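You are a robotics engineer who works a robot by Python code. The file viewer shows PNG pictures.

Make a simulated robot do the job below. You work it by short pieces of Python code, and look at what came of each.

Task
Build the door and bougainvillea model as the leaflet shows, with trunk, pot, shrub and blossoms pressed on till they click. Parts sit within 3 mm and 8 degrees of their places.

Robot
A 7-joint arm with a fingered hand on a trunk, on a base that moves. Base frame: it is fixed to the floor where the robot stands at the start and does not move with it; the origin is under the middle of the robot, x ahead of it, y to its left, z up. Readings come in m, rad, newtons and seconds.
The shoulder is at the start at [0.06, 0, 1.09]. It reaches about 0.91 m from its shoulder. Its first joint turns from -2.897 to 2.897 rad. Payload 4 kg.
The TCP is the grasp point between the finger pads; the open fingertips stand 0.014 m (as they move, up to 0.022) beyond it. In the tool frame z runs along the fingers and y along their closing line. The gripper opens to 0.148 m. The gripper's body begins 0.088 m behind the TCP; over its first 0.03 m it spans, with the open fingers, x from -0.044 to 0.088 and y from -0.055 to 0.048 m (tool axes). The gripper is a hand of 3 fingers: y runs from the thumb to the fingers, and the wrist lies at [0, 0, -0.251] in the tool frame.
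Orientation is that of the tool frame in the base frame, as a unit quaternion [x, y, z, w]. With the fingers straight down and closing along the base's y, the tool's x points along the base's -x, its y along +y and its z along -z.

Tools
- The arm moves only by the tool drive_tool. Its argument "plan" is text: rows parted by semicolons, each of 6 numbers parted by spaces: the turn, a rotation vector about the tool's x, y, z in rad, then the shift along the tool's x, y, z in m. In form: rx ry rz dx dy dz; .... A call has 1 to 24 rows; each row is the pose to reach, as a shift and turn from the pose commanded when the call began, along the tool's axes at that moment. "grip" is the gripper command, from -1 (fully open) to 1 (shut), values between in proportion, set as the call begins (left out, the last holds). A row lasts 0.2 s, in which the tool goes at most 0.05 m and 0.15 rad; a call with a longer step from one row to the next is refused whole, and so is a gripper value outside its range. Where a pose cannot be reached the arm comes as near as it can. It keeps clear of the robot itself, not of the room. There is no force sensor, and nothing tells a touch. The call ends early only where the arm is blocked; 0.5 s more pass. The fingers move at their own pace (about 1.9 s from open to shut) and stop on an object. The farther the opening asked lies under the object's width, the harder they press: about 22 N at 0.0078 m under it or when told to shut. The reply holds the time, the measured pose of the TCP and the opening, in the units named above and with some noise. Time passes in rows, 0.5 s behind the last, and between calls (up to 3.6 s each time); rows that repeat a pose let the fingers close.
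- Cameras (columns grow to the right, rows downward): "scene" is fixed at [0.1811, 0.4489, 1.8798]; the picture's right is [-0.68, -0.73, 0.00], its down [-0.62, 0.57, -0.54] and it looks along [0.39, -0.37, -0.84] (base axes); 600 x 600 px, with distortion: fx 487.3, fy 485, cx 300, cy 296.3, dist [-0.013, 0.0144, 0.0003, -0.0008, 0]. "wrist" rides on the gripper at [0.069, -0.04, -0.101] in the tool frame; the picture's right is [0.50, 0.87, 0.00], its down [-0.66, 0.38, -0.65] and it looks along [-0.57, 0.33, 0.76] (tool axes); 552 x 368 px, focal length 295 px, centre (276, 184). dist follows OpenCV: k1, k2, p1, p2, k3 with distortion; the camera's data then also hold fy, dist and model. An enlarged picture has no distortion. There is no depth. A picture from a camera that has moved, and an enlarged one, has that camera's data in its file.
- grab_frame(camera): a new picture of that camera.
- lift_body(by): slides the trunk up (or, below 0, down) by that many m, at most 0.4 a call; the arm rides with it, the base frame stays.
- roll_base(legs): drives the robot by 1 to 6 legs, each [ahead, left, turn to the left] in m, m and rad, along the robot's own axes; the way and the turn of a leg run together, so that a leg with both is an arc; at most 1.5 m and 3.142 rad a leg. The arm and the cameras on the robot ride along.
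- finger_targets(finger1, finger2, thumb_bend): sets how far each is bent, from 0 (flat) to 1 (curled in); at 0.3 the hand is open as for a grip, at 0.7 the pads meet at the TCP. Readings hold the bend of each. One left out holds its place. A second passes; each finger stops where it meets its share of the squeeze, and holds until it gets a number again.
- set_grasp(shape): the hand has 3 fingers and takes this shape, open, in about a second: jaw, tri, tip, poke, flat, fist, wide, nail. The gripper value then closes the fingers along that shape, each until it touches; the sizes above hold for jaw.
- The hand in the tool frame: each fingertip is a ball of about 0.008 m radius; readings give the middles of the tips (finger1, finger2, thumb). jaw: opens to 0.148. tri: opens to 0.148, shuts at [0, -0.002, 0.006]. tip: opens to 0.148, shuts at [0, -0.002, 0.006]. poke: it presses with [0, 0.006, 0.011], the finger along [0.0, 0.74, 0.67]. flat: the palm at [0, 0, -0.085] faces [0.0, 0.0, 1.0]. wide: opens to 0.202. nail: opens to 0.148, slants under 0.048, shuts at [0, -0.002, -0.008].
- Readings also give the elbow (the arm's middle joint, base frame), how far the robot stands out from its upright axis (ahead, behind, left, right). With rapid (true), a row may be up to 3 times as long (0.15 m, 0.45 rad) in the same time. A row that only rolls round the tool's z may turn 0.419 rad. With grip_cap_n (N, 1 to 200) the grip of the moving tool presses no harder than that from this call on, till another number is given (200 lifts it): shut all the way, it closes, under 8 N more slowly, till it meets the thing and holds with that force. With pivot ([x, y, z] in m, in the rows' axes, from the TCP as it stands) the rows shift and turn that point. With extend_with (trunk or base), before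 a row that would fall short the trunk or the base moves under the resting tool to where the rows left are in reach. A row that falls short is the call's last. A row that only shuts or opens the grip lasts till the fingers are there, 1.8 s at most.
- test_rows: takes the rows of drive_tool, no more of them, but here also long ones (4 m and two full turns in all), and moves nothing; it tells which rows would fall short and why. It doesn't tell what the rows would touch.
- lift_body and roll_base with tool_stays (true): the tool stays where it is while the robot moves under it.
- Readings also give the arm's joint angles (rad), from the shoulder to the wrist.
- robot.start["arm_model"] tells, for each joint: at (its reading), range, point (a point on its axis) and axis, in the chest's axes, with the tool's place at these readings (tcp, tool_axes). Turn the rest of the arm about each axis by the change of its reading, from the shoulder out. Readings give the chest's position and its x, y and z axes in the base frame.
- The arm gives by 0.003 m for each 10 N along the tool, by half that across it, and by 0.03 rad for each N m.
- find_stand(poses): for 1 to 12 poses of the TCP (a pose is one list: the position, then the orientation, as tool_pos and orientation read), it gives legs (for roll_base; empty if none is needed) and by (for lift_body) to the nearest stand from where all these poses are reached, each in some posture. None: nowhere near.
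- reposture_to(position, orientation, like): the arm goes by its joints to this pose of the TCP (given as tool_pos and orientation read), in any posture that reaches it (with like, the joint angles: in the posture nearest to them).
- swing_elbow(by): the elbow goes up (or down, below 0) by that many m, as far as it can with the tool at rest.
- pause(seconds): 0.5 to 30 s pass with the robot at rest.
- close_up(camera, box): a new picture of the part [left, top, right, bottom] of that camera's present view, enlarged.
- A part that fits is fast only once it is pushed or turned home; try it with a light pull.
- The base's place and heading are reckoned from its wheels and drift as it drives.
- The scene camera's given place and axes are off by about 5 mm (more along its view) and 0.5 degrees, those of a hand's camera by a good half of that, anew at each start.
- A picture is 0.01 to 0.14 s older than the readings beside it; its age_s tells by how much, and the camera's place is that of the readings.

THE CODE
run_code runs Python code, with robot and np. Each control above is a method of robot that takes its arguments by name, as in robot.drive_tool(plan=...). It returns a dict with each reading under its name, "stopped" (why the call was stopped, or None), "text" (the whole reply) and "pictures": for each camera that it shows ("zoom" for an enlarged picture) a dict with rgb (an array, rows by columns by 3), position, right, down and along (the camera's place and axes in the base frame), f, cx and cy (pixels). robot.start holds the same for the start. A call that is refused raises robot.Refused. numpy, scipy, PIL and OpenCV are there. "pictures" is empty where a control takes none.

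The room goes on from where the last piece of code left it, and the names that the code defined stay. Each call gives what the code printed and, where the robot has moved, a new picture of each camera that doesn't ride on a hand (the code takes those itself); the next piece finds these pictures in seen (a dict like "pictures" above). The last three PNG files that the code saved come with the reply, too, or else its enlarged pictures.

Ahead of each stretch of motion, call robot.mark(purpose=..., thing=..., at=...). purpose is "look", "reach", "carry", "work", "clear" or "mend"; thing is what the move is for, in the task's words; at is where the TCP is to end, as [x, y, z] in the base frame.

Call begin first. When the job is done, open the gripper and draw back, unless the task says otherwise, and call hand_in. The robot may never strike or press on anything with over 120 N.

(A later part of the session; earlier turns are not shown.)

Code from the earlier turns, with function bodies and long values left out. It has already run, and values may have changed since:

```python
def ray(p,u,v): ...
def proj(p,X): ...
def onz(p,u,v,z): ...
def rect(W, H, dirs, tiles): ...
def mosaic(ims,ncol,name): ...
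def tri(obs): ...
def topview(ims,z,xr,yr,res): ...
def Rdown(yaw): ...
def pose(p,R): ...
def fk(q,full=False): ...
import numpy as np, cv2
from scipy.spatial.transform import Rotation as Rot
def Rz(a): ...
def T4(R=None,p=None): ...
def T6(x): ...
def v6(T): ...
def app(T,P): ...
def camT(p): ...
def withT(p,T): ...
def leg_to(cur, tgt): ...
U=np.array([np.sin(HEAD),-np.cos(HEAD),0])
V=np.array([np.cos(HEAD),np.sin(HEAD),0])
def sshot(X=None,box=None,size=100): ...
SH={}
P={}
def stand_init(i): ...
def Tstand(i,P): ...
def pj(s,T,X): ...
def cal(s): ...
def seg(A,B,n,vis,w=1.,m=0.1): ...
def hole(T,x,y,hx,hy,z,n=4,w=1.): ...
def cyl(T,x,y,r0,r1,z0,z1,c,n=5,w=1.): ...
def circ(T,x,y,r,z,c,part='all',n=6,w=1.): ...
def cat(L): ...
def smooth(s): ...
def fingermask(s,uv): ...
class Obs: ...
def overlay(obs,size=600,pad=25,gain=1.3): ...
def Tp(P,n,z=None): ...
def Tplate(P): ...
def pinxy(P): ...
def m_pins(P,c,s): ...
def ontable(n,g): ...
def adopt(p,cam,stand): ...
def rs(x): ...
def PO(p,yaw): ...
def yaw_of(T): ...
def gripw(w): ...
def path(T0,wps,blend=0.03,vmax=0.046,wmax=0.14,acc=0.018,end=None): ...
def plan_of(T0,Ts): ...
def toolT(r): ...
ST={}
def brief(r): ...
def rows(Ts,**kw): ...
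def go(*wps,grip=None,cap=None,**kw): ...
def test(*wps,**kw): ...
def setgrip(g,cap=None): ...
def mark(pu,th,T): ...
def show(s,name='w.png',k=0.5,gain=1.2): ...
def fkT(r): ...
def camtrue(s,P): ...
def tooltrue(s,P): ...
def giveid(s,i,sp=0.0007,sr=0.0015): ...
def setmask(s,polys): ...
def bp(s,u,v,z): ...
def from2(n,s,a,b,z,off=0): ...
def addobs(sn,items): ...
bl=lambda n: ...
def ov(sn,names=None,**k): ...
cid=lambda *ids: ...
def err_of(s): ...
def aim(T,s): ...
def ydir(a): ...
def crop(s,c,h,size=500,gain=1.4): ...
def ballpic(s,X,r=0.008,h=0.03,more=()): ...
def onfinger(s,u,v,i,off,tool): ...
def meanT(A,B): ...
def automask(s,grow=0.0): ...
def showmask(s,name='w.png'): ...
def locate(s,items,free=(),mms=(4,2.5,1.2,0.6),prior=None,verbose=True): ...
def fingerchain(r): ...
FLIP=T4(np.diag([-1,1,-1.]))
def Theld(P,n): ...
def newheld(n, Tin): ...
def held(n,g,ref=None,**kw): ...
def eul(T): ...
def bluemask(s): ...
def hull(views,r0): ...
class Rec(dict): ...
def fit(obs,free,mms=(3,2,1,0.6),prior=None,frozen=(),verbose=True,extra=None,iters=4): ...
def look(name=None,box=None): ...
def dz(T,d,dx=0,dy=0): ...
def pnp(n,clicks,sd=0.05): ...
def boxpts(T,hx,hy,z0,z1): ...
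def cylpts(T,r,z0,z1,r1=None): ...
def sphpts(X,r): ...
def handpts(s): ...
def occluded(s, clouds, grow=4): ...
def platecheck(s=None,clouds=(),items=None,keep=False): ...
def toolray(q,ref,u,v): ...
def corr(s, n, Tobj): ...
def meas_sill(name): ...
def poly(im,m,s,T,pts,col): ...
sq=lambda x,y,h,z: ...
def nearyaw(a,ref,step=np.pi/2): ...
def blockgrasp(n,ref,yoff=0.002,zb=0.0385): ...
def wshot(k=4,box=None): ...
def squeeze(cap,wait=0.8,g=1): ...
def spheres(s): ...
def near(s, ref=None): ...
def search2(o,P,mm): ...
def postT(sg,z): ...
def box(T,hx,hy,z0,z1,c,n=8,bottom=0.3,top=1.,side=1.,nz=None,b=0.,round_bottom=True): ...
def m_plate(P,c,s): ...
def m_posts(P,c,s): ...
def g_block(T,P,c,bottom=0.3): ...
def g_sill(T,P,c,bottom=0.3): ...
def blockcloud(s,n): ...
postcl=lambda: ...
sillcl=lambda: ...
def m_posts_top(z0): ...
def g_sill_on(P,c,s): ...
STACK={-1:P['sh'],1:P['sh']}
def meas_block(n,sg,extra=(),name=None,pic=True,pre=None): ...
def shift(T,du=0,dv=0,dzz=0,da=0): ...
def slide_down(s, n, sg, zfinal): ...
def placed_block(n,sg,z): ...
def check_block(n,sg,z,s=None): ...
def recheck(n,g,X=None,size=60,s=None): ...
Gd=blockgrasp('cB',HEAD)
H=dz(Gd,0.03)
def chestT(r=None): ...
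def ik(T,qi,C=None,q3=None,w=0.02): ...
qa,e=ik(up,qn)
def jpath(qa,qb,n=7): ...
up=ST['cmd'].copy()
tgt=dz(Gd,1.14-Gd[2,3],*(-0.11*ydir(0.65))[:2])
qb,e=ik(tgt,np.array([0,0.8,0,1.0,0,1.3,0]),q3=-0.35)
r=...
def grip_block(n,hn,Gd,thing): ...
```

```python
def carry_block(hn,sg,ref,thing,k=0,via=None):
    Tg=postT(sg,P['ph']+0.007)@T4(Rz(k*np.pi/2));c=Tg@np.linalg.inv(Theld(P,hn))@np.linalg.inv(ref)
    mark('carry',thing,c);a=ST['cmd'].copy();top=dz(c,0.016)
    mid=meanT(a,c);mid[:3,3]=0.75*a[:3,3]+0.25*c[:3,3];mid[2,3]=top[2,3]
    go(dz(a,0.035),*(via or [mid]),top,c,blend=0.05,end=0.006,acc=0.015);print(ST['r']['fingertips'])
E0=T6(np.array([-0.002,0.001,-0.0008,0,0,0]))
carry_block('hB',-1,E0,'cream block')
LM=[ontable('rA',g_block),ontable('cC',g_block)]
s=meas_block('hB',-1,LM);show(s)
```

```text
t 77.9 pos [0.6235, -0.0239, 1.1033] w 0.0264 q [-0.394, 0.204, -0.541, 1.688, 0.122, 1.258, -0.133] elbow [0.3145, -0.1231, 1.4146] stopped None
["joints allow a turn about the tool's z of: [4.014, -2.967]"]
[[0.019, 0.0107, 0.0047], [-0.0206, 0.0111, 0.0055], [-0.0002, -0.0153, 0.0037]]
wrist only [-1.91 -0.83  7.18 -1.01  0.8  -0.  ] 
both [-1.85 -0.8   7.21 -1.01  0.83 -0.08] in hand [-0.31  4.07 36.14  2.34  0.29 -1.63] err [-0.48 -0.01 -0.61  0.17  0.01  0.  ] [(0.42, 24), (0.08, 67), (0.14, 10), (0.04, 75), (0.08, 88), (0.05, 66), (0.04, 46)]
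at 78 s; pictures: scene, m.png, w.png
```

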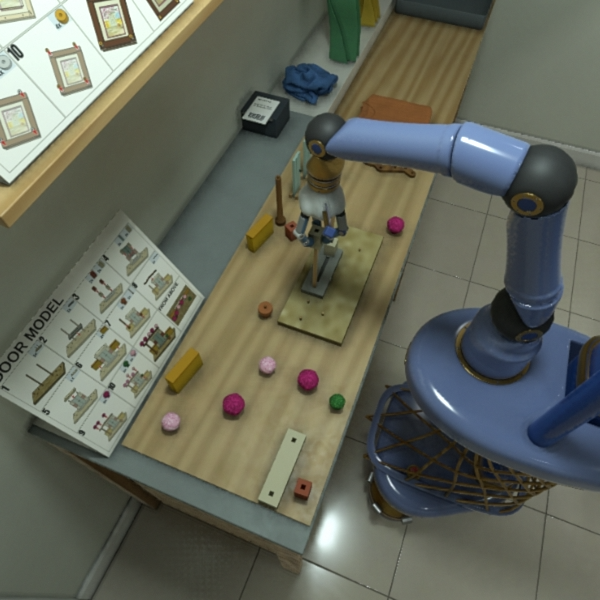

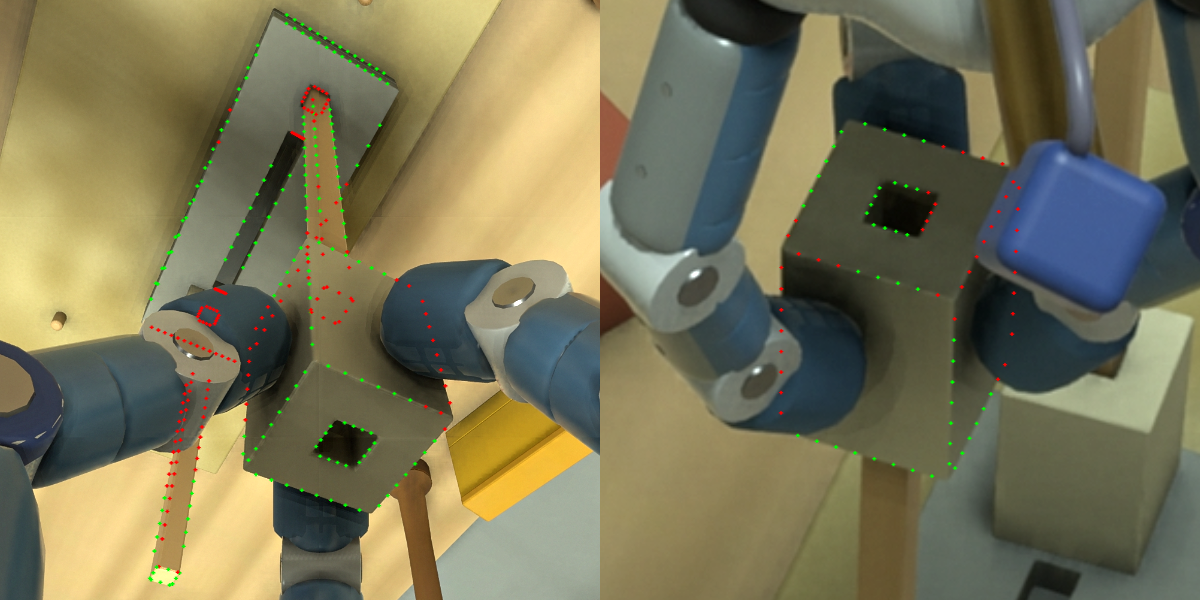

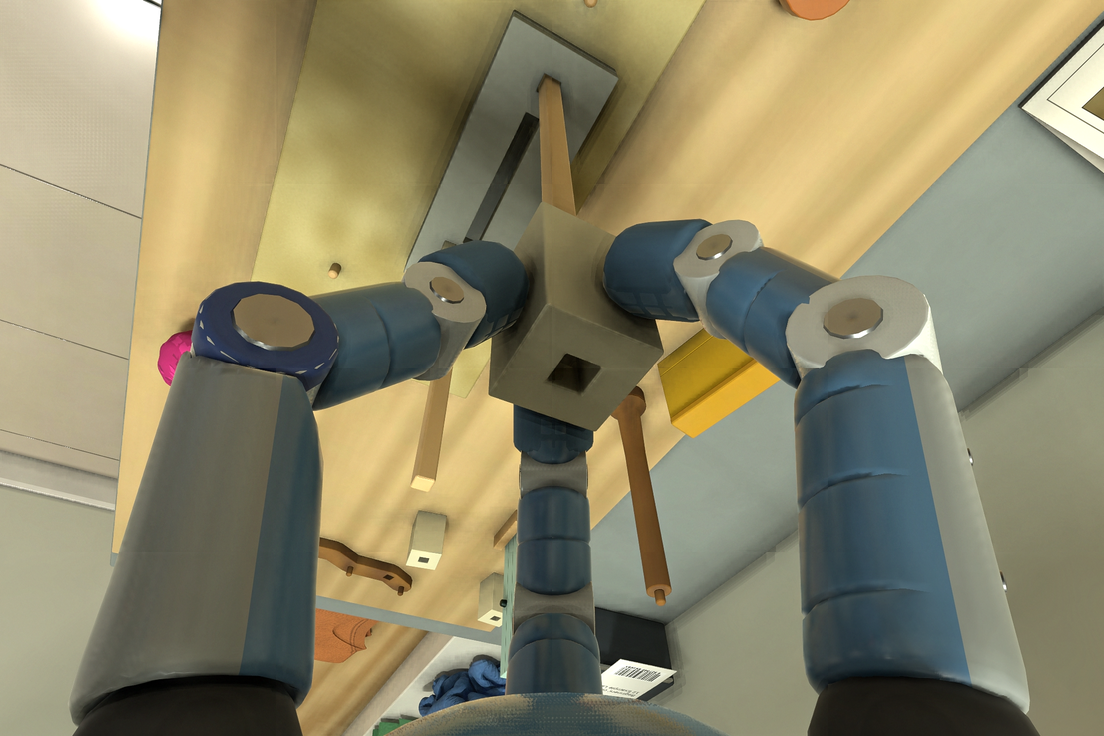

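```python
def thread_block(s,hn,sg,thing,k=0,LM=()):
    K=T4(Rz(k*np.pi/2));off=lambda s:s['off']@np.linalg.inv(K)
    c=corr(s,hn,postT(sg,P['ph']+0.0022)@K);mark('work',thing,dz(c,-0.006));rows([meanT(ST['cmd'],c),c])
    for i in range(4):
        s=meas_block(hn,sg,LM);d=off(s)[:3,3]
        if max(abs(d[0]),abs(d[1]))<0.00035: break
        if max(abs(d[0]),abs(d[1]))<0.0007: d=d*0.9;break
        rows([shift(ST['cmd'],-0.9*d[0],-0.9*d[1],0.0018-d[2] if d[2]<0.001 else 0)])
    c=shift(ST['cmd'],-d[0],-d[1]) if max(abs(d[0]),abs(d[1]))>0.0002 else ST['cmd'].copy()
    h=d[2];rows([dz(c,-h*0.3),dz(c,-h-0.0005),dz(c,-h-0.0028)])
    s=meas_block(hn,sg,LM);s['in']=off(s)[2,3]<-0.0015;print('IN' if s['in'] else 'NOT IN');return s
s=thread_block(s,'hB',-1,'cream block',LM=LM)
```

```text
t 78.7 pos [0.623, -0.0262, 1.0986] w 0.0263 q [-0.403, 0.194, -0.541, 1.716, 0.106, 1.218, -0.119] elbow [0.3098, -0.125, 1.4143] stopped None
["joints allow a turn about the tool's z of: [4.014, -2.967]"]
wrist only [-0.01  0.4   2.29  0.21 -0.07 -0.05] 
both [ 0.02  0.42  1.93  0.17 -0.05 -0.06] in hand [-0.35  4.11 36.21  2.19  0.23 -1.72] err [-0.44  0.35 -0.39  0.15  0.01  0.16] [(0.29, 23), (0.09, 68), (0.1, 10), (0.03, 77), (0.08, 84), (0.05, 66), (0.05, 48)]
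t 79.6 pos [0.6236, -0.0249, 1.0953] w 0.0252 q [-0.401, 0.197, -0.539, 1.724, 0.108, 1.208, -0.122] elbow [0.3115, -0.1263, 1.4144] stopped None
["joints allow a turn about the tool's z of: [4.014, -2.967]"]
wrist only [-0.06  0.43 -1.58  0.62 -0.18 -0.31] 
both [-0.07  0.49 -2.02  0.6  -0.16 -0.29] in hand [-0.33  4.3  36.28  1.72  0.14 -1.47] err [-0.37  0.65 -1.04  0.19 -0.    0.13] [(0.26, 24), (0.08, 68), (0.11, 10), (0.03, 76), (0.08, 78), (0.04, 65), (0.05, 49)]
IN
at 80 s; pictures: scene, m.png
```

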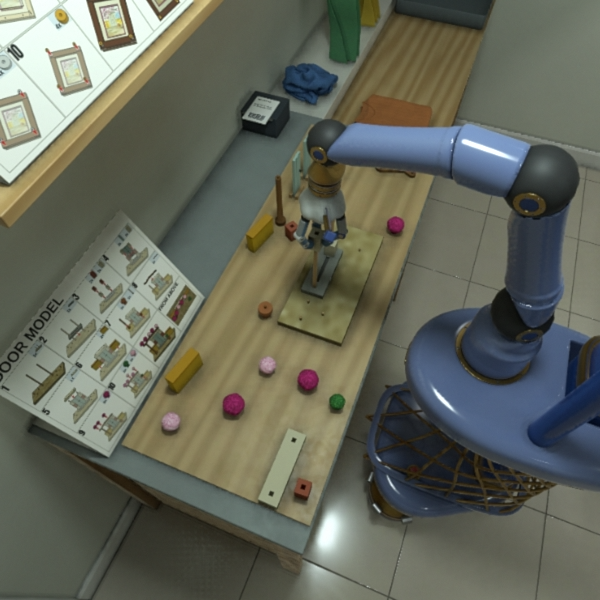

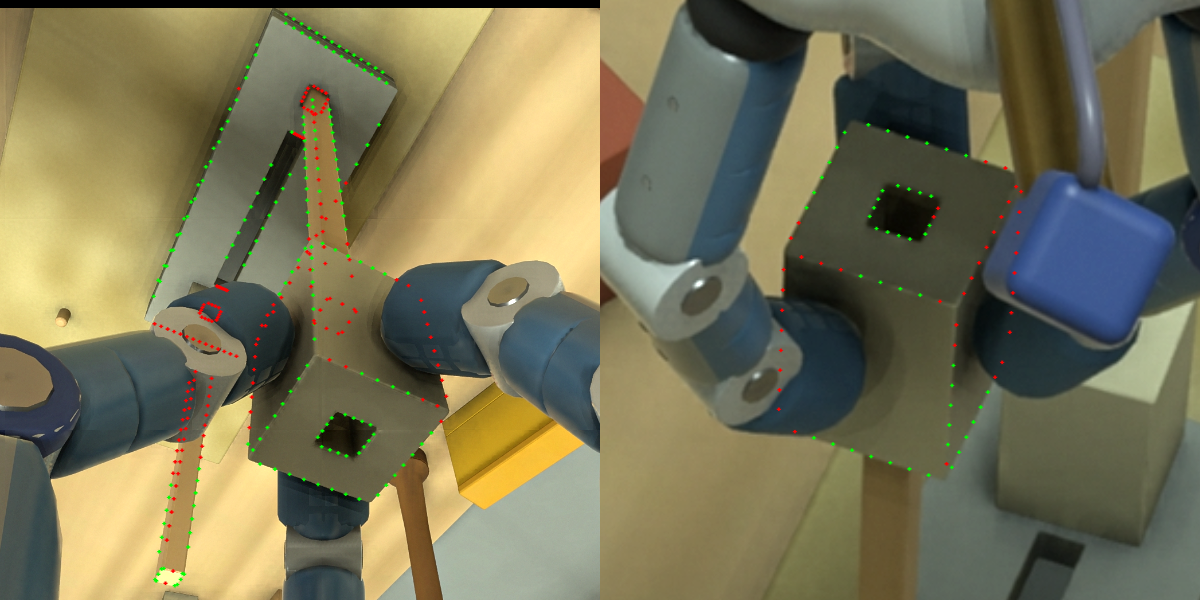

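```python
e=slide_down(s,'hB',-1,0.0165)
mark('clear','cream block',dz(e,0.115))
rows([e],grip=gripw(0.06))
s=look();o1=check_block('cB',-1,0.0165,s)
# trunk
Xt,e_=tri([(cal(SH['swall']),289,64),(cal(SH['w1']),278+350,1051+150),(cal(SH['w6']),682*2,558*2),(cal(SH['w24']),781*2,494*2)]);print(Xt,e_,Xt[2]-P['zt'])
P.update(tkx=Xt[0],tky=Xt[1],tka=0.,tkh=Xt[2]-P['zt']-0.008,tkr1=0.008,tkr0=0.009,tkrb=0.015,tkhb=0.012,tkrp=0.003)
def g_trunk(T,P,c,bottom=0.3):
    return cyl(T,0,0,P['tkr0'],P['tkr1'],0.045,P['tkh'],c,n=14)+circ(T,0,0,P['tkr1'],P['tkh'],c,'all',n=3,w=0.6)+cyl(T,0,0,P['tkrb'],P['tkrb'],0.001,P['tkhb'],c,n=4)+circ(T,0,0,P['tkrb'],0,c,'near',n=4,w=bottom)+cyl(T,0,0,P['tkrp'],P['tkrp'],P['tkh']+0.002,P['tkh']+0.007,c,n=3)
tk=ontable('tk',g_trunk)
o=[Obs(SH[k],tk) for k in('swall','w1','w2','w6','w24','w15')]
fit(o,['tkx','tky','tkh','tkr1','tkr0','tkrb','tkrp'],mms=(2.5,1.5,0.8))
# walls
def g_wall(T,P,c,bottom=0.3): return box(T,P['whx'],P['why'],0,P['wh']-P['wct'],c,top=0,bottom=bottom,n=10)+box(T,P['wcx'],P['wcy'],P['wh']-P['wct'],P['wh'],c,side=0,bottom=0.3,b=P['bvw'],n=10)
A,e1=tri([(cal(SH['swall']),215,290),(cal(SH['w1']),428+350,850+150)]);print(A,e1,A[2]-P['zt'])
hw_=A[2]
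for nm,sh,cs in(('wA',SH['swall'],[(97,417),(215,290),(257,311),(138,441)]),('wB',SH['sb4'],[(88,227),(247,43),(294,73),(135,259)])):
    X=np.array([bp(sh,*c,hw_) for c in cs]);P[nm+'x'],P[nm+'y']=X.mean(0)[:2];d=X[1]+X[2]-X[0]-X[3];P[nm+'a']=float(np.arctan2(d[1],d[0]));print(nm,X.mean(0),np.linalg.norm(d)/2,np.linalg.norm(X[2]-X[1]),np.degrees(P[nm+'a']))
mosaic([overlay([x],size=450) for x in o]+[overlay(o1,size=450)],4,'m.png')
```

```text
t 81.7 pos [0.6238, -0.0246, 0.9828] w 0.0249 q [-0.353, 0.33, -0.494, 1.925, 0.195, 0.894, -0.195] elbow [0.3416, -0.0948, 1.3968] stopped None
["joints allow a turn about the tool's z of: [4.014, -2.967]"]
left to slide 0.045081458471001076
t 83.0 pos [0.624, -0.0245, 0.9825] w 0.0616 q [-0.353, 0.33, -0.494, 1.927, 0.195, 0.892, -0.195] elbow [0.3416, -0.0948, 1.3968] stopped None
["joints allow a turn about the tool's z of: [4.014, -2.967]"]
cBpx=0.05(0.26)  cBpy=0.05(0.10)  cBpa=-2.87(4.80)  cBpz=16.92(0.41)
med|res| mm, n: [(0.1, 43)]
yaw deg -0.16461035142953057
[ 0.8611 -0.1203  1.0366] [0.39, 0.21, 0.26, 0.31] 0.17195548444326125
tkx=861.94(0.03)  tky=-120.35(0.02)  tkh=164.86(0.05)  tkr1=7.42(0.03)  tkr0=7.37(0.04)  tkrb=14.96(0.04)  tkrp=2.99(0.04)
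med|res| mm, n: [(0.15, 62), (0.09, 62), (0.1, 29), (0.03, 41), (0.07, 7), (0.13, 59)]
[ 0.8672 -0.0773  0.9286] [0.47, 0.47] 0.06388404406754578
wA [ 0.847  -0.0384  0.9286] 0.08587412080263847 0.022208081782925056 -76.61660981563368
wB [0.6647 0.334  0.9286] 0.08573907674232098 0.022017344217519844 -76.56561471645406
at 83 s; pictures: scene, m.png
```

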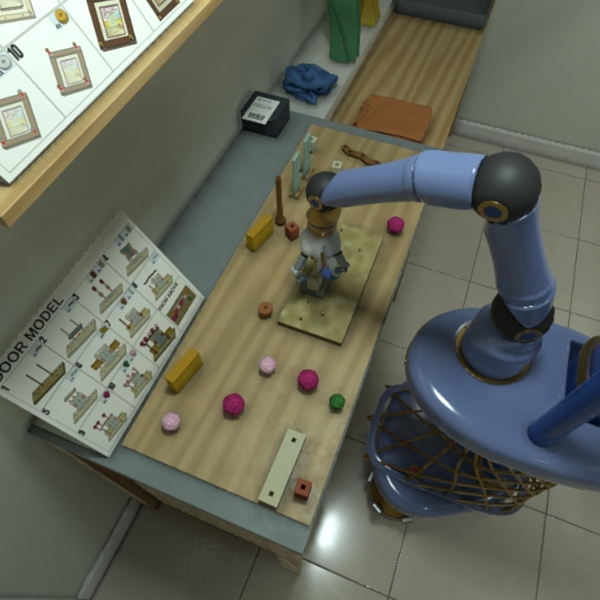

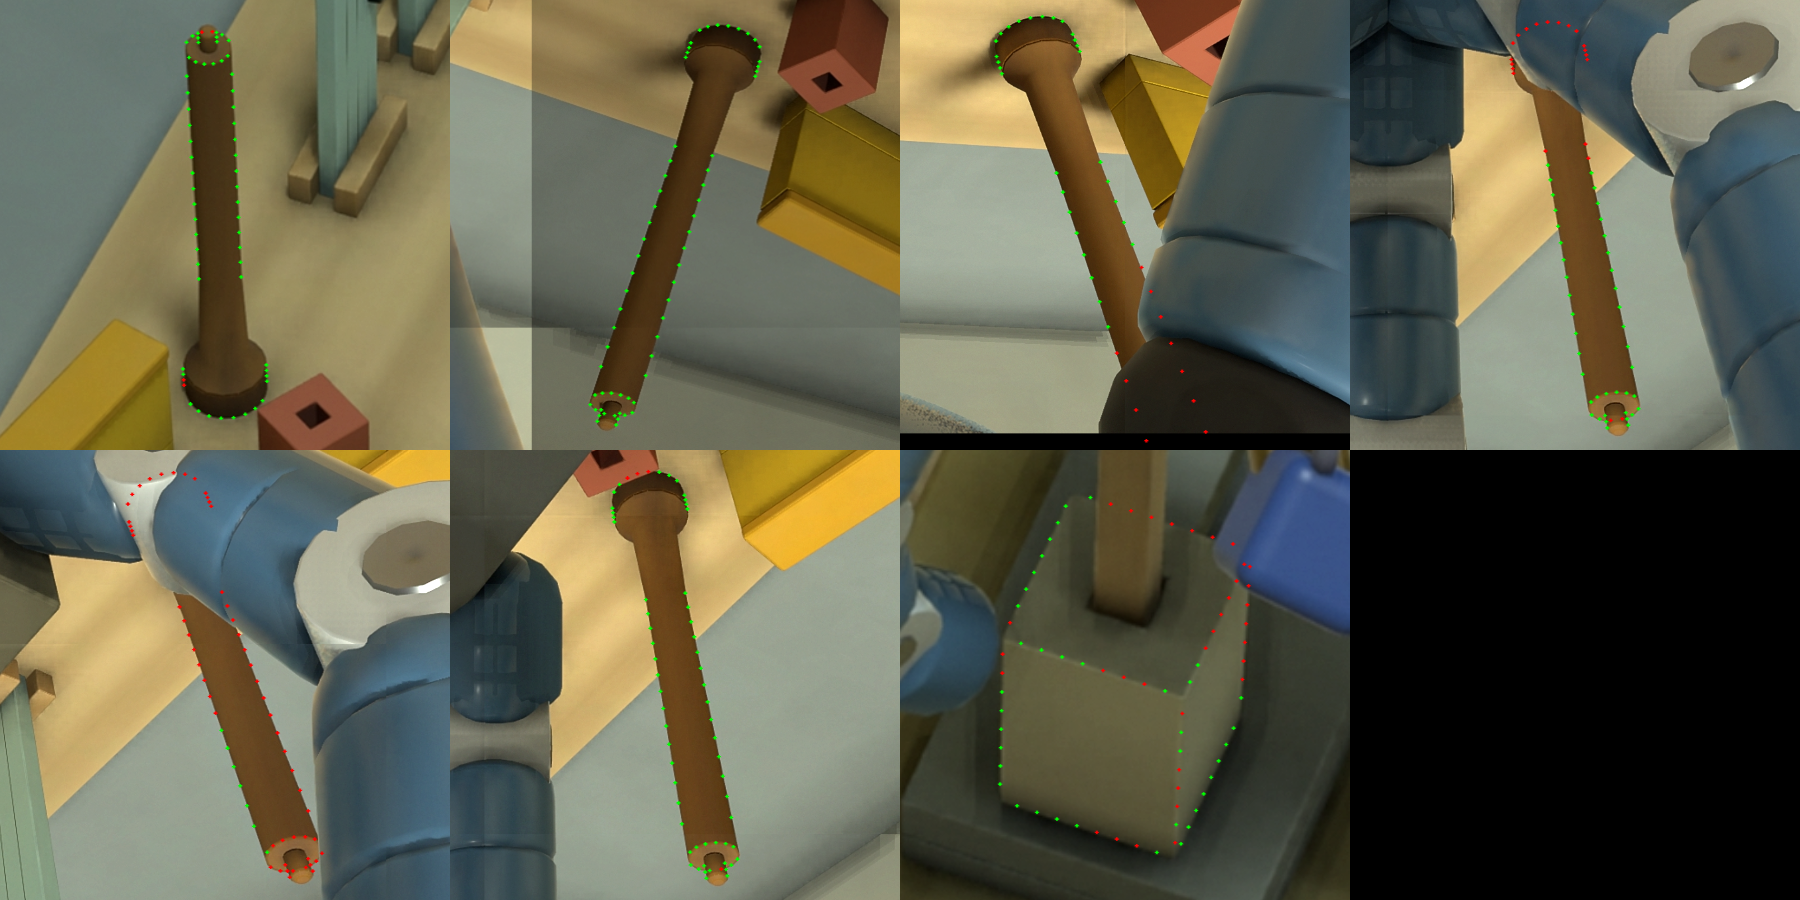

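```python
for nm,d in {'w21':[(140,303),(332,242),(945,305),(800,213)],'w24':[(258,318),(433,283),(844,319),(708,249)],'w6':[(336,342),(487,304),(747,349),(629,281)],'w4':[(56,300),(177,175),(1032,302),(940,168)]}.items():
    s_=SH[nm];t_=tooltrue(s_,P);print(nm,np.hypot(*s_['tips'][[2,0],:2].T).round(4),[onfinger(s_,u*2,v*2,i,o,t_).round(1).tolist() for (u,v),i,o in zip(d,(2,2,0,0),(.0115,.0095,.0115,.0095))])
P.update(whx=0.042,why=0.010,wh=0.064,wct=0.005,wcx=0.043,wcy=0.011,bvw=0.001)
o=[Obs(SH[k],ontable('wA',g_wall)) for k in('swall','w1','w21','w24','w15')]+[Obs(SH['sb4'],ontable('wB',g_wall)),Obs(SH['w1'],ontable('wB',g_wall))]
fit(o,['wAx','wAy','wAa','wBx','wBy','wBa','whx','why','wh','wcx','wcy','wct'],mms=(2,1.2,0.7))
mosaic([overlay([x],size=450) for x in o],4,'m.png')
```

```text
w21 [0.0401 0.0399] [[61.7, -43.6], [47.3, -12.9], [60.1, -43.3], [53.5, -9.2]]
w24 [0.0179 0.0205] [[50.2, -38.6], [29.6, -11.7], [50.1, -39.1], [37.8, -7.2]]
w6 [0.008  0.0047] [[40.4, -37.4], [19.1, -10.6], [37.7, -37.6], [22.5, -5.6]]
w4 [0.0697 0.0693] [[68.1, -47.6], [70.8, -13.6], [66.8, -47.6], [72.8, -14.2]]
wAx=847.89(0.03)  wAy=-38.45(0.02)  wAa=-1360.67(0.68)  wBx=664.94(0.04)  wBy=334.19(0.03)  wBa=-1343.39(1.31)  whx=42.95(0.03)  why=9.99(0.03)  wh=63.68(0.03)  wcx=43.06(0.03)  wcy=12.29(0.03)  wct=4.41(0.08)
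med|res| mm, n: [(0.15, 110), (0.09, 106), (0.1, 110), (0.09, 50), (0.06, 29), (0.12, 110), (0.28, 110)]
at 83 s; pictures: m.png
```

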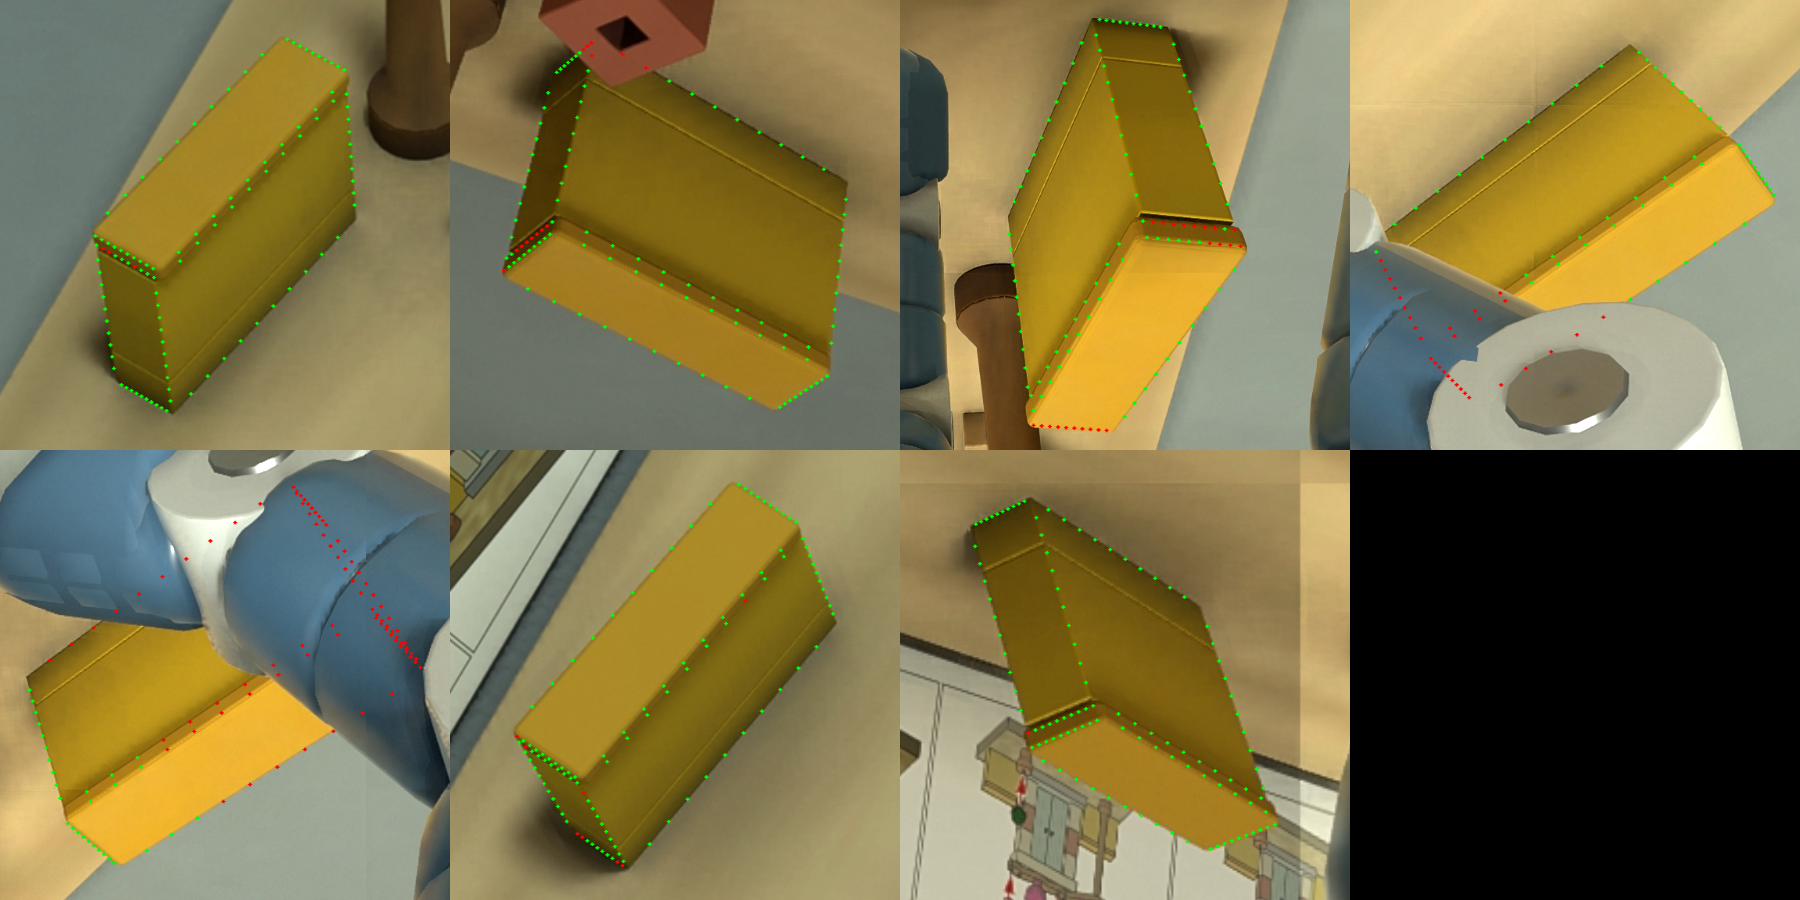

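```python
def fingerchain(r):
    x=[0.008,0.02,0.04,0.0626,0.082]
    return [(0.036,-0.088,0.0115),(np.interp(r,x,[0.040,0.050,0.061,0.067,0.0655]),np.interp(r,x,[-0.0375,-0.039,-0.0435,-0.047,-0.046]),0.0125),(np.interp(r,x,[0.021,0.034,0.0505,0.0665,0.0766]),np.interp(r,x,[-0.008,-0.0095,-0.011,-0.014,-0.0145]),0.0122),(r+0.001,0.009,0.0118)]
sd=SH['sdoor']
A,e1=tri([(cal(sd),253,242),(cal(SH['w24']),611*2,564*2)]);print('door top',A,e1,A[2]-P['zt'])
zd=A[2]
for nm,cs in(('d1',[(253,242),(286,186),(302,189),(268,247)]),('d2',[(319,127),(351,75),(366,79),(334,132)])):
    X=np.array([bp(sd,*c,zd) for c in cs]);P[nm+'x'],P[nm+'y']=X.mean(0)[:2];d=X[1]+X[2]-X[0]-X[3];P[nm+'a']=float(np.arctan2(d[1],d[0]));print(nm,X.mean(0),np.linalg.norm(d)/2,np.linalg.norm(X[2]-X[1]),np.degrees(P[nm+'a']))
P.update(dhx=0.020,dhy=0.004,dh=zd-P['zt'])
def g_door(T,P,c,bottom=0.,z0=0.015): return box(T,P['dhx'],P['dhy'],z0,P['dh'],c,bottom=bottom,n=5,nz=16,b=0.0004)
o=[Obs(sd,ontable('d1',g_door)),Obs(sd,ontable('d2',g_door)),Obs(SH['w24'],ontable('d1',g_door))]+[Obs(SH[k],ontable(n,g_door)) for k in('w2','w4') for n in('d1','d2')]
fit(o,['d1x','d1y','d1a','d2x','d2y','d2a','dhx','dhy','dh'],mms=(2,1.2,0.7))
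X=bp(sd,371,114,P['zt']+P['bh']);Y=bp(sd,405,106,P['zt']+P['bh']);P['cDx'],P['cDy']=X[:2];P['cDa']=float(np.arctan2(*(Y-X)[[1,0]]))+np.pi/4;print('cD',X,np.degrees(P['cDa']))
sl6=SH['sb6'];P.update(lh=0.016,lhx=0.075,lhy=0.02)
from2('li',sl6,(189,441),(322,120),P['zt']+0.016)
def g_lintel(T,P,c,bottom=0.3): return box(T,P['lhx'],P['lhy'],0,P['lh'],c,n=14,side=0.5,nz=3,bottom=bottom)+hole(T,P['pd'],0,P['shw'],P['shw'],P['lh'])+hole(T,-P['pd'],0,P['shw'],P['shw'],P['lh'])
o2=[Obs(sl6,ontable('li',g_lintel))];fit(o2,['lix','liy','lia','lhx','lhy','lh'],mms=(2,1.2,0.7))
BALL={'m1':(SH['sb7'],(333,268),0.028),'m2':(SH['sb5'],(348,268),0.028),'m3':(SH['sb4'],(502,385),0.028),'p1':(SH['sb5'],(106,180),0.025),'p2':(SH['sb4'],(126,489),0.025),'gr':(SH['sb5'],(523,400),0.025),'pot':(SH['sb3'],(451,345),0.03)}
for k,(q,uv,h) in BALL.items():
    X=bp(q,*uv,P['zt']+h);P[k+'x'],P[k+'y']=X[:2];P[k+'a']=0.;print(k,X,X@U,X@V)
mosaic([overlay([x],size=450) for x in o+o2],4,'m.png')
```

```text
door top [ 0.9187 -0.2322  0.9951] [15.3, 15.3] 0.1304190656741675
d1 [ 0.9179 -0.2324  0.9951] 0.03944617825755334 0.007408630047703335 -64.93977114969051
d2 [ 0.9522 -0.3049  0.9951] 0.038822570200082014 0.00741153164476775 -65.64643595939091
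d1x=917.06(0.10)  d1y=-231.65(0.08)  d1a=-1140.95(3.14)  d2x=950.96(0.11)  d2y=-304.13(0.10)  d2a=-1137.73(3.22)  dhx=20.27(0.08)  dhy=3.59(0.04)  dh=131.50(0.09)
med|res| mm, n: [(0.13, 68), (0.12, 68), (0.46, 39), (0.22, 6), (0.11, 3), (None, 0), (None, 0)]
cD [ 1.0135 -0.3841  0.9072] -68.87982081407169
li [0.3718 0.3112 0.8807] 0.11214785541220125 -65.32110752973593
lix=370.94(0.10)  liy=312.04(0.07)  lia=-1141.85(0.61)  lhx=74.70(0.06)  lhy=19.80(0.04)  lh=20.60(0.52)
med|res| mm, n: [(0.03, 125)]
m1 [ 0.6284 -0.3223  0.8927] 0.5639951264252686 0.4251292717124729
m2 [0.4677 0.1511 0.8927] 0.06783064928948504 0.4868137887805682
m3 [0.5343 0.3034 0.8927] -0.04018846928338438 0.6131234569404774
p1 [0.555  0.1917 0.8897] 0.06938667508064134 0.5830755596605716
p2 [0.5953 0.4218 0.8897] -0.12015251391616112 0.7196269201270235
gr [0.39   0.1394 0.8897] 0.04452136209867699 0.41173321131791984
pot [0.6686 0.0995 0.8947] 0.20191428742579445 0.645138586782273
at 83 s; pictures: m.png
```

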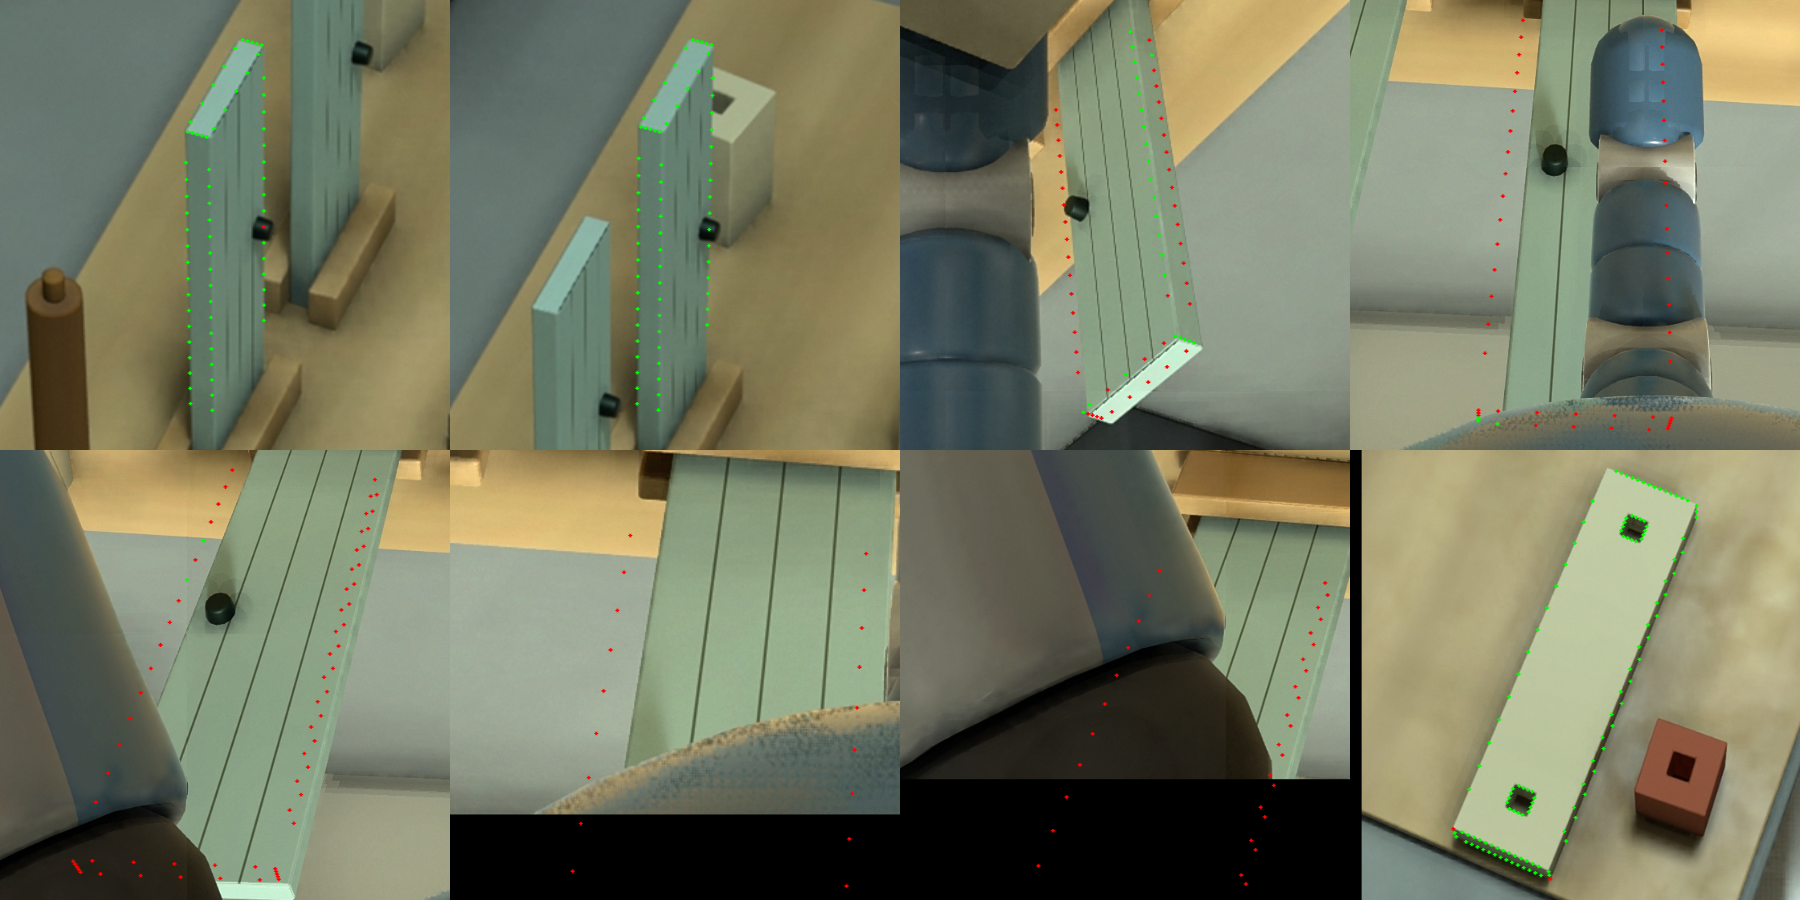

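```python
A,e1=tri([(cal(sd),253,242),(cal(SH['w24']),652*2,535*2)]);print('door top',A,e1,A[2]-P['zt']);zd=A[2]
for nm,cs in(('d1',[(253,242),(286,186),(302,189),(268,247)]),('d2',[(319,127),(351,75),(366,79),(334,132)])):
    X=np.array([bp(sd,*c,zd) for c in cs]);P[nm+'x'],P[nm+'y']=X.mean(0)[:2]
P['dh']=zd-P['zt'];fit(o,['d1x','d1y','d1a','d2x','d2y','d2a','dhx','dhy','dh'],mms=(2,1.2,0.7))
src8=r'''
def sd_box(T,hx,hy,z0,z1):
    Ti=np.linalg.inv(T)
    def f(X):
        q=np.abs(app(Ti,X)-[0,0,(z0+z1)/2])-[hx,hy,(z1-z0)/2];return np.linalg.norm(np.maximum(q,0),axis=-1)+np.minimum(q.max(-1),0)
    return f
def sd_cyl(c,r,z0,z1):
    def f(X):
        q=np.stack([np.linalg.norm(X[...,:2]-np.asarray(c)[:2],axis=-1)-r,np.abs(X[...,2]-(z0+z1)/2)-(z1-z0)/2],-1);return np.linalg.norm(np.maximum(q,0),axis=-1)+np.minimum(q.max(-1),0)
    return f
def sd_sph(c,r): return lambda X: np.linalg.norm(X-np.asarray(c),axis=-1)-r
def handsph(r):
    C=[];L=[];rs=r if np.ndim(r) else [r]*3
    for az,nm,r in zip(np.radians([30,150,270]),('f1','f2','th'),rs):
        er=np.array([np.cos(az),np.sin(az),0]);ch=fingerchain(r);ch[-1]=(r+0.002,0.008,0.0105)
        for j,(A,B) in enumerate(zip(ch[:-1],ch[1:])):
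            for t in np.linspace(0,1,6):
                rr,z,R=np.array(A)*(1-t)+np.array(B)*t;C.append(np.r_[er*rr+[0,0,z],R]);L.append(nm+'pmd'[j])
    for z in(-0.097,-0.11,-0.125):
        for az in np.radians(np.arange(0,360,15)): C.append([0.033*np.cos(az),0.036*np.sin(az),z,0.012]);L.append('palm')
    for x in(-0.018,0,0.018):
        for y in(-0.018,0,0.018): C.append([x,y,-0.097,0.012]);L.append('palm')
    for z in(-0.15,-0.17,-0.19,-0.21): C.append([0,0,z,0.034]);L.append('flange')
    C.append([0,0,-0.251,0.045]);L.append('wrist')
    for c in([0.074,-0.0425,-0.106,0.016],[0.058,-0.0335,-0.115,0.008],[0.048,-0.028,-0.12,0.008]): C.append(c);L.append('cam')
    return np.array(C),L
def clear(Ts,r,skip=(),heldpts=None,n=5,hskip=()):
    if isinstance(Ts,np.ndarray) and Ts.ndim==2: Ts=[Ts]
    fine=[Ts[0]]
    for A,B in zip(Ts[:-1],Ts[1:]):
        d=v6(np.linalg.inv(A)@B);k=max(1,int(max(np.linalg.norm(d[:3])/0.004,np.linalg.norm(d[3:])/0.04)));fine+=[A@T6(d*(i+1)/k) for i in range(k)]
    C,L=handsph(r)
    if heldpts is not None: C=np.vstack([C,np.c_[heldpts,np.zeros(len(heldpts))]]);L=L+['held']*len(heldpts)
    X=np.array([app(T,C[:,:3]) for T in fine]);out=[];L=np.array(L)
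    for nm,f in WORLD.items():
        if nm in skip: continue
        d=f(X)-C[:,3]
        if nm in hskip: d[:,L=='held']=9
        i,j=np.unravel_index(d.argmin(),d.shape);out.append((round(float(d[i,j])*1000,1),nm,str(L[j]),round(i/max(1,len(fine)-1),2)))
    out.sort();return out[:n]
'''
exec(src8)
def setworld():
    zt=P['zt'];Tl=Tplate(P);W={}
    W['table']=lambda X:X[...,2]-zt
    W['plate']=sd_box(Tl@T4(None,[0,P['plo'],0]),0.17,0.08,-0.022,0)
    W['sill']=sd_box(Tl,0.075,0.028,0,0.0165)
    for sg,nm in((-1,'L'),(1,'R')): W['post'+nm]=sd_box(postT(sg,0),0.004,0.004,0,P['ph']);W['stack'+nm]=sd_box(postT(sg,0),0.014,0.014,0,STACK[sg])
    for k,(x,y) in pinxy(P).items(): W['pin_'+k]=sd_cyl(app(Tl,np.array([x,y,0])),0.003,Tl[2,3],Tl[2,3]+0.012)
    for n in ONT:
        c=[P[n+'x'],P[n+'y']];T=Tp(P,n)
        if n in('rA','rB','cC','cD'): W[n]=sd_box(T,0.014,0.014,0,0.043)
        elif n in('wA','wB'): W[n]=sd_box(T,0.043,0.0123,0,0.064)
        elif n in('d1','d2'): W[n]=sd_box(T,0.0205,0.004,0,P['dh'])
        elif n=='li': W[n]=sd_box(T,0.075,0.02,0,0.02)
        elif n=='tk': W[n]=sd_cyl(c,0.0075,zt,zt+0.174);W['tkb']=sd_cyl(c,0.015,zt,zt+0.02)
        elif n=='pot': W[n]=sd_cyl(c,0.017,zt,zt+0.04)
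        elif n[0]=='m': W[n]=sd_sph(c+[zt+0.029],0.024)
        elif n[0] in 'pg': W[n]=sd_sph(c+[zt+0.026],0.02)
    for n in('d1','d2'): W[n+'stand']=sd_box(STANDT[n],0.028,0.014,0,0.012)
    W['branch']=sd_box(T4(Rz(np.radians(20)),[0.83,-0.475,zt]),0.125,0.035,0,0.018)
    W['leaflet']=lambda X:np.where((X@U>-0.24)&(X@U<0.215)&(X[...,2]<1.12),((0.815-X@V)*0.87+(X[...,2]-0.85)*0.49),9)
    W.update(EXTRA);WORLD.clear();WORLD.update({k:v for k,v in W.items() if v is not None})
WORLD={};EXTRA={};ONT=['rA','rB','cC','cD','wA','wB','d1','d2','li','tk','pot','m1','m2','m3','p1','p2','gr'];STANDT={n:Tp(P,n) for n in('d1','d2')}
setworld()
def lean(T,rx=0,ry=0,piv=(0,0,0.008)): return T@T4(None,piv)@T6(np.array([0,0,0,np.radians(rx),np.radians(ry),0]))@T4(None,-np.array(piv))
for ref in(0,-np.pi/2):
  for rx,ry in((0,0),(-7,0),(7,0),(0,7),(0,-7)):
    G0=lean(blockgrasp('rA',ref,0.003),rx,ry);print(round(np.degrees(yaw_of(G0))),rx,ry,G0[:3,2],clear([G0@T4(None,[0,0,-0.1]),G0],0.034,n=4))
```

```text
door top [ 0.9092 -0.2099  0.9995] [0.03, 0.03] 0.13484317981727445
d1x=913.40(0.05)  d1y=-228.19(0.03)  d1a=-1144.92(2.24)  d2x=947.16(0.05)  d2y=-300.47(0.02)  d2a=-1139.73(2.76)  dhx=19.87(0.03)  dhy=3.64(0.03)  dh=135.83(0.04)
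med|res| mm, n: [(0.1, 67), (0.14, 67), (0.09, 62), (0.06, 21), (0.05, 53), (0.06, 4), (0.03, 6)]
-6 0 0 [ 0.  0. -1.] [(-1.6, 'wA', 'f1m', np.float64(1.0)), (6.7, 'rA', 'f1d', np.float64(0.88)), (7.4, 'tk', 'palm', np.float64(0.62)), (20.0, 'table', 'f1d', np.float64(1.0))]
-6 -7 0 [ 0.1212 -0.0127 -0.9925] [(3.3, 'wA', 'f1m', np.float64(1.0)), (6.7, 'rA', 'f1d', np.float64(0.92)), (15.6, 'table', 'thd', np.float64(1.0)), (20.3, 'tk', 'palm', np.float64(1.0))]
-6 7 0 [-0.1212  0.0127 -0.9925] [(-9.8, 'tk', 'palm', np.float64(0.83)), (-6.5, 'wA', 'f1m', np.float64(1.0)), (6.7, 'rA', 'f1d', np.float64(1.0)), (17.8, 'table', 'f1d', np.float64(1.0))]
-6 0 7 [ 0.0127  0.1212 -0.9925] [(1.0, 'wA', 'f1m', np.float64(1.0)), (5.4, 'rA', 'f1d', np.float64(0.88)), (8.3, 'tk', 'palm', np.float64(1.0)), (16.2, 'table', 'f2d', np.float64(1.0))]
-6 0 -7 [-0.0127 -0.1212 -0.9925] [(-4.6, 'wA', 'f1m', np.float64(1.0)), (5.4, 'rA', 'f2d', np.float64(0.88)), (9.6, 'tk', 'palm', np.float64(1.0)), (16.2, 'table', 'f1d', np.float64(1.0))]
-96 0 0 [ 0.  0. -1.] [(3.6, 'tk', 'f1m', np.float64(0.54)), (6.7, 'rA', 'f2d', np.float64(0.88)), (8.1, 'tkb', 'f1d', np.float64(1.0)), (17.0, 'wA', 'thm', np.float64(1.0))]
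-96 -7 0 [-0.0127 -0.1212 -0.9925] [(-9.4, 'tk', 'f1p', np.float64(0.08)), (6.7, 'rA', 'f2d', np.float64(0.92)), (9.4, 'tkb', 'f1d', np.float64(1.0)), (14.6, 'wA', 'thm', np.float64(1.0))]
-96 7 0 [ 0.0127  0.1212 -0.9925] [(5.8, 'tk', 'cam', np.float64(0.88)), (6.7, 'rA', 'f1d', np.float64(1.0)), (6.9, 'tkb', 'f1d', np.float64(1.0)), (17.8, 'table', 'f1d', np.float64(1.0))]
-96 0 7 [ 0.1212 -0.0127 -0.9925] [(5.4, 'rA', 'f1d', np.float64(0.88)), (6.9, 'tk', 'f1m', np.float64(1.0)), (10.7, 'tkb', 'f1d', np.float64(1.0)), (16.2, 'table', 'f2d', np.float64(1.0))]
-96 0 -7 [-0.1212  0.0127 -0.9925] [(-9.5, 'tk', 'palm', np.float64(0.56)), (5.3, 'rA', 'f2d', np.float64(0.88)), (6.5, 'tkb', 'f1d', np.float64(1.0)), (12.7, 'wA', 'thm', np.float64(1.0))]
at 83 s; pictures: none, as the robot has not moved
```

```python
def grip_block(n,hn,Gd,thing):
    s=look();o=locate(s,[(n,ontable(n,g_block))],verbose=False);res=np.median(np.abs(o[0].res(P)/o[0].ppm[o[0].ok]))
    Tb=T4(Rz(nearyaw(P[n+'a'],yaw_of(Gd)-np.pi/2)),Tp(P,n)[:3,3]);print('block in tool',eul(np.linalg.inv(tooltrue(s,P))@Tb@FLIP),'err',eul(err_of(s)),res,o[0].ok.sum())
    im=overlay(o,pad=60)
    if res>0.2 or o[0].ok.sum()<50: mosaic([im],1,'m.png');raise RuntimeError('bad fit')
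    G=aim(Gd,s);mark('reach',thing,G);go(G,acc=0.012,end=0.005);squeeze(10,0.5)
    s=look(box=(140,0,410,270));hp=newheld(hn,np.linalg.inv(Gd)@Tb)
    o=[Obs(near(s),held(hn,g_block))];fit(o,hp,mms=(5,3,2,1,0.6));print('in hand',eul(Theld(P,hn)@FLIP),'upright',eul(tooltrue(s,P)@Theld(P,hn)))
    mosaic([im,overlay(o,pad=120)],2,'m.png');return s
def tz(T,d): return T@T4(None,[0,0,d])
recheck('rA',g_block,s=look())
Gd=lean(blockgrasp('rA',0,0.003),-9,2);H=tz(Gd,-0.032)
up=ST['cmd'].copy();up[2,3]=1.105
a=tz(Gd,-0.20);a[:3,3]+=[-0.005,0.01,0]
wps=[up,a,tz(Gd,-0.11),H]
Ts=path(ST['cmd'],wps,blend=0.035);print(clear([ST['cmd']]+Ts,0.034,n=6),clear([H,Gd],0.034));test(*wps,blend=0.035)
```

```text
rA moved [ 0.1994 -0.0566 -5.9016] res 0.06995062952176183 72
[(7.5, 'postL', 'palm', np.float64(0.0)), (16.5, 'wA', 'f1d', np.float64(1.0)), (17.3, 'rA', 'f2d', np.float64(1.0)), (23.9, 'stackL', 'f2d', np.float64(0.0)), (25.6, 'postR', 'thp', np.float64(0.76)), (28.8, 'tk', 'palm', np.float64(1.0))] [(4.7, 'wA', 'f1m', np.float64(1.0)), (6.2, 'rA', 'f1d', np.float64(0.71)), (14.4, 'table', 'thd', np.float64(1.0)), (21.8, 'plate', 'thm', np.float64(1.0)), (23.7, 'tk', 'palm', np.float64(1.0))]
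12 rows
every row is in reach
fingertips at the last pose, as now bent (base frame): [[0.817, -0.08, 0.933], [0.811, -0.146, 0.931], [0.758, -0.106, 0.924]]
at 83 s; pictures: scene, 808_zoom.png, 809_zoom.png, 810_zoom.png
```

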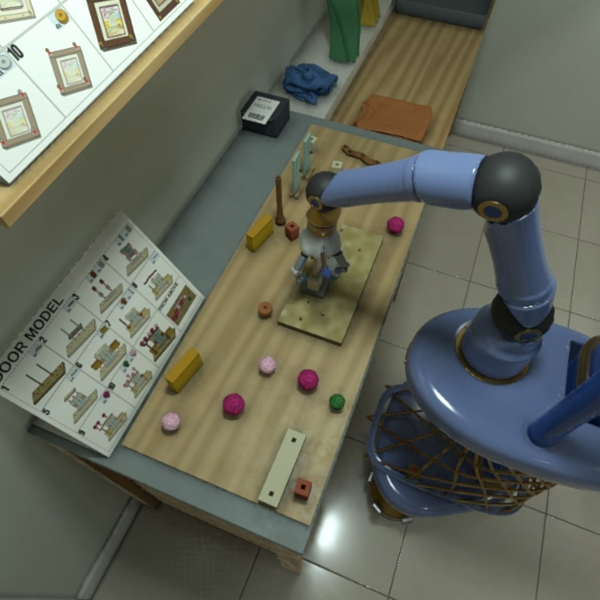

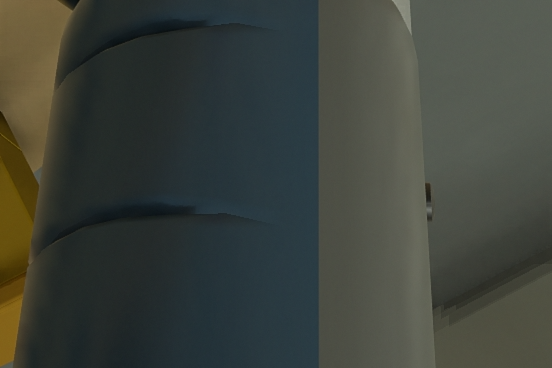

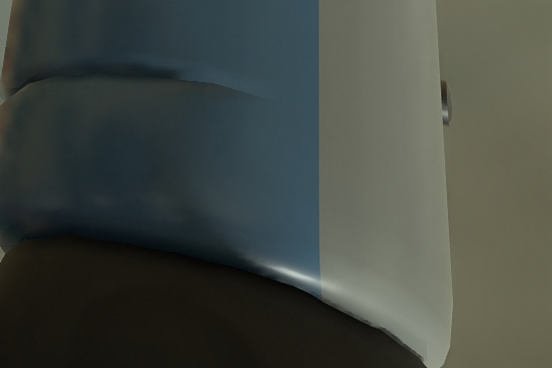

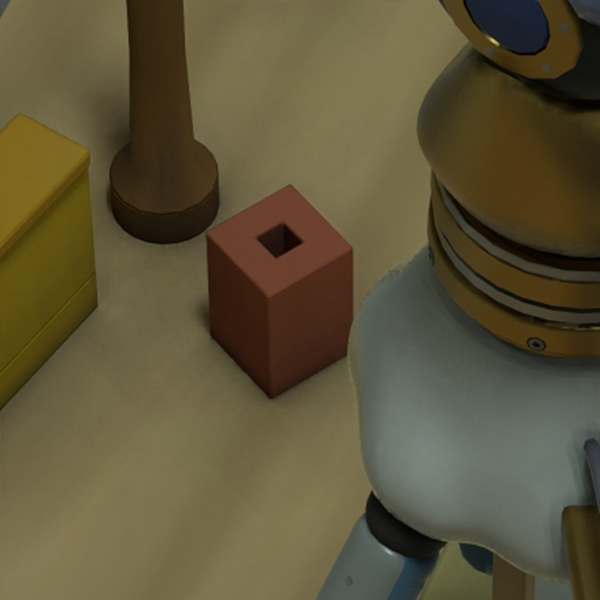

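```python
mark('reach','red block',H)
go(*wps,blend=0.035,grip=gripw(0.052))
s=grip_block('rA','hC',Gd,'red block')
```

```text
t 85.9 pos [0.7959, -0.1114, 0.9334] w 0.0521 q [-0.026, 0.733, -0.531, 1.487, 0.457, 0.878, -0.07] elbow [0.464, -0.0884, 1.3206] stopped None
["joints allow a turn about the tool's z of: [3.491, -3.84]"]
block in tool [ 0.46 -2.32 69.71  9.   -1.93 -0.19] err [-1.43  0.51  0.86 -0.   -0.09  0.18] 0.06358113153511497 87
t 86.8 pos [0.7982, -0.1098, 0.9039] w 0.0521 q [-0.024, 0.791, -0.524, 1.491, 0.501, 0.827, -0.094] elbow [0.4725, -0.079, 1.3068] stopped None
["joints allow a turn about the tool's z of: [3.491, -3.84]"]
t 88.7 pos [0.7985, -0.1098, 0.9038] w 0.0268 q [-0.023, 0.791, -0.524, 1.491, 0.501, 0.826, -0.094] elbow [0.4725, -0.079, 1.3068] stopped None
["joints allow a turn about the tool's z of: [3.491, -3.84]"]
89.2 [[0.0207, 0.0114, 0.0055], [-0.0192, 0.0116, 0.0047], [-0.0006, -0.0155, 0.0053]] 0.0249
hC_0=0.64(0.10)  hC_1=3.01(0.07)  hC_2=0.27(0.13)  hC_3=4.60(2.30)  hC_4=9.13(2.30)  hC_5=-38.72(3.02)
med|res| mm, n: [(0.07, 70)]
in hand [-0.15  1.07 38.84  9.22 -1.65 -2.26] upright [ 805.84 -109.18  865.63    0.08    0.37  -94.05]
at 89 s; pictures: scene, m.png
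```

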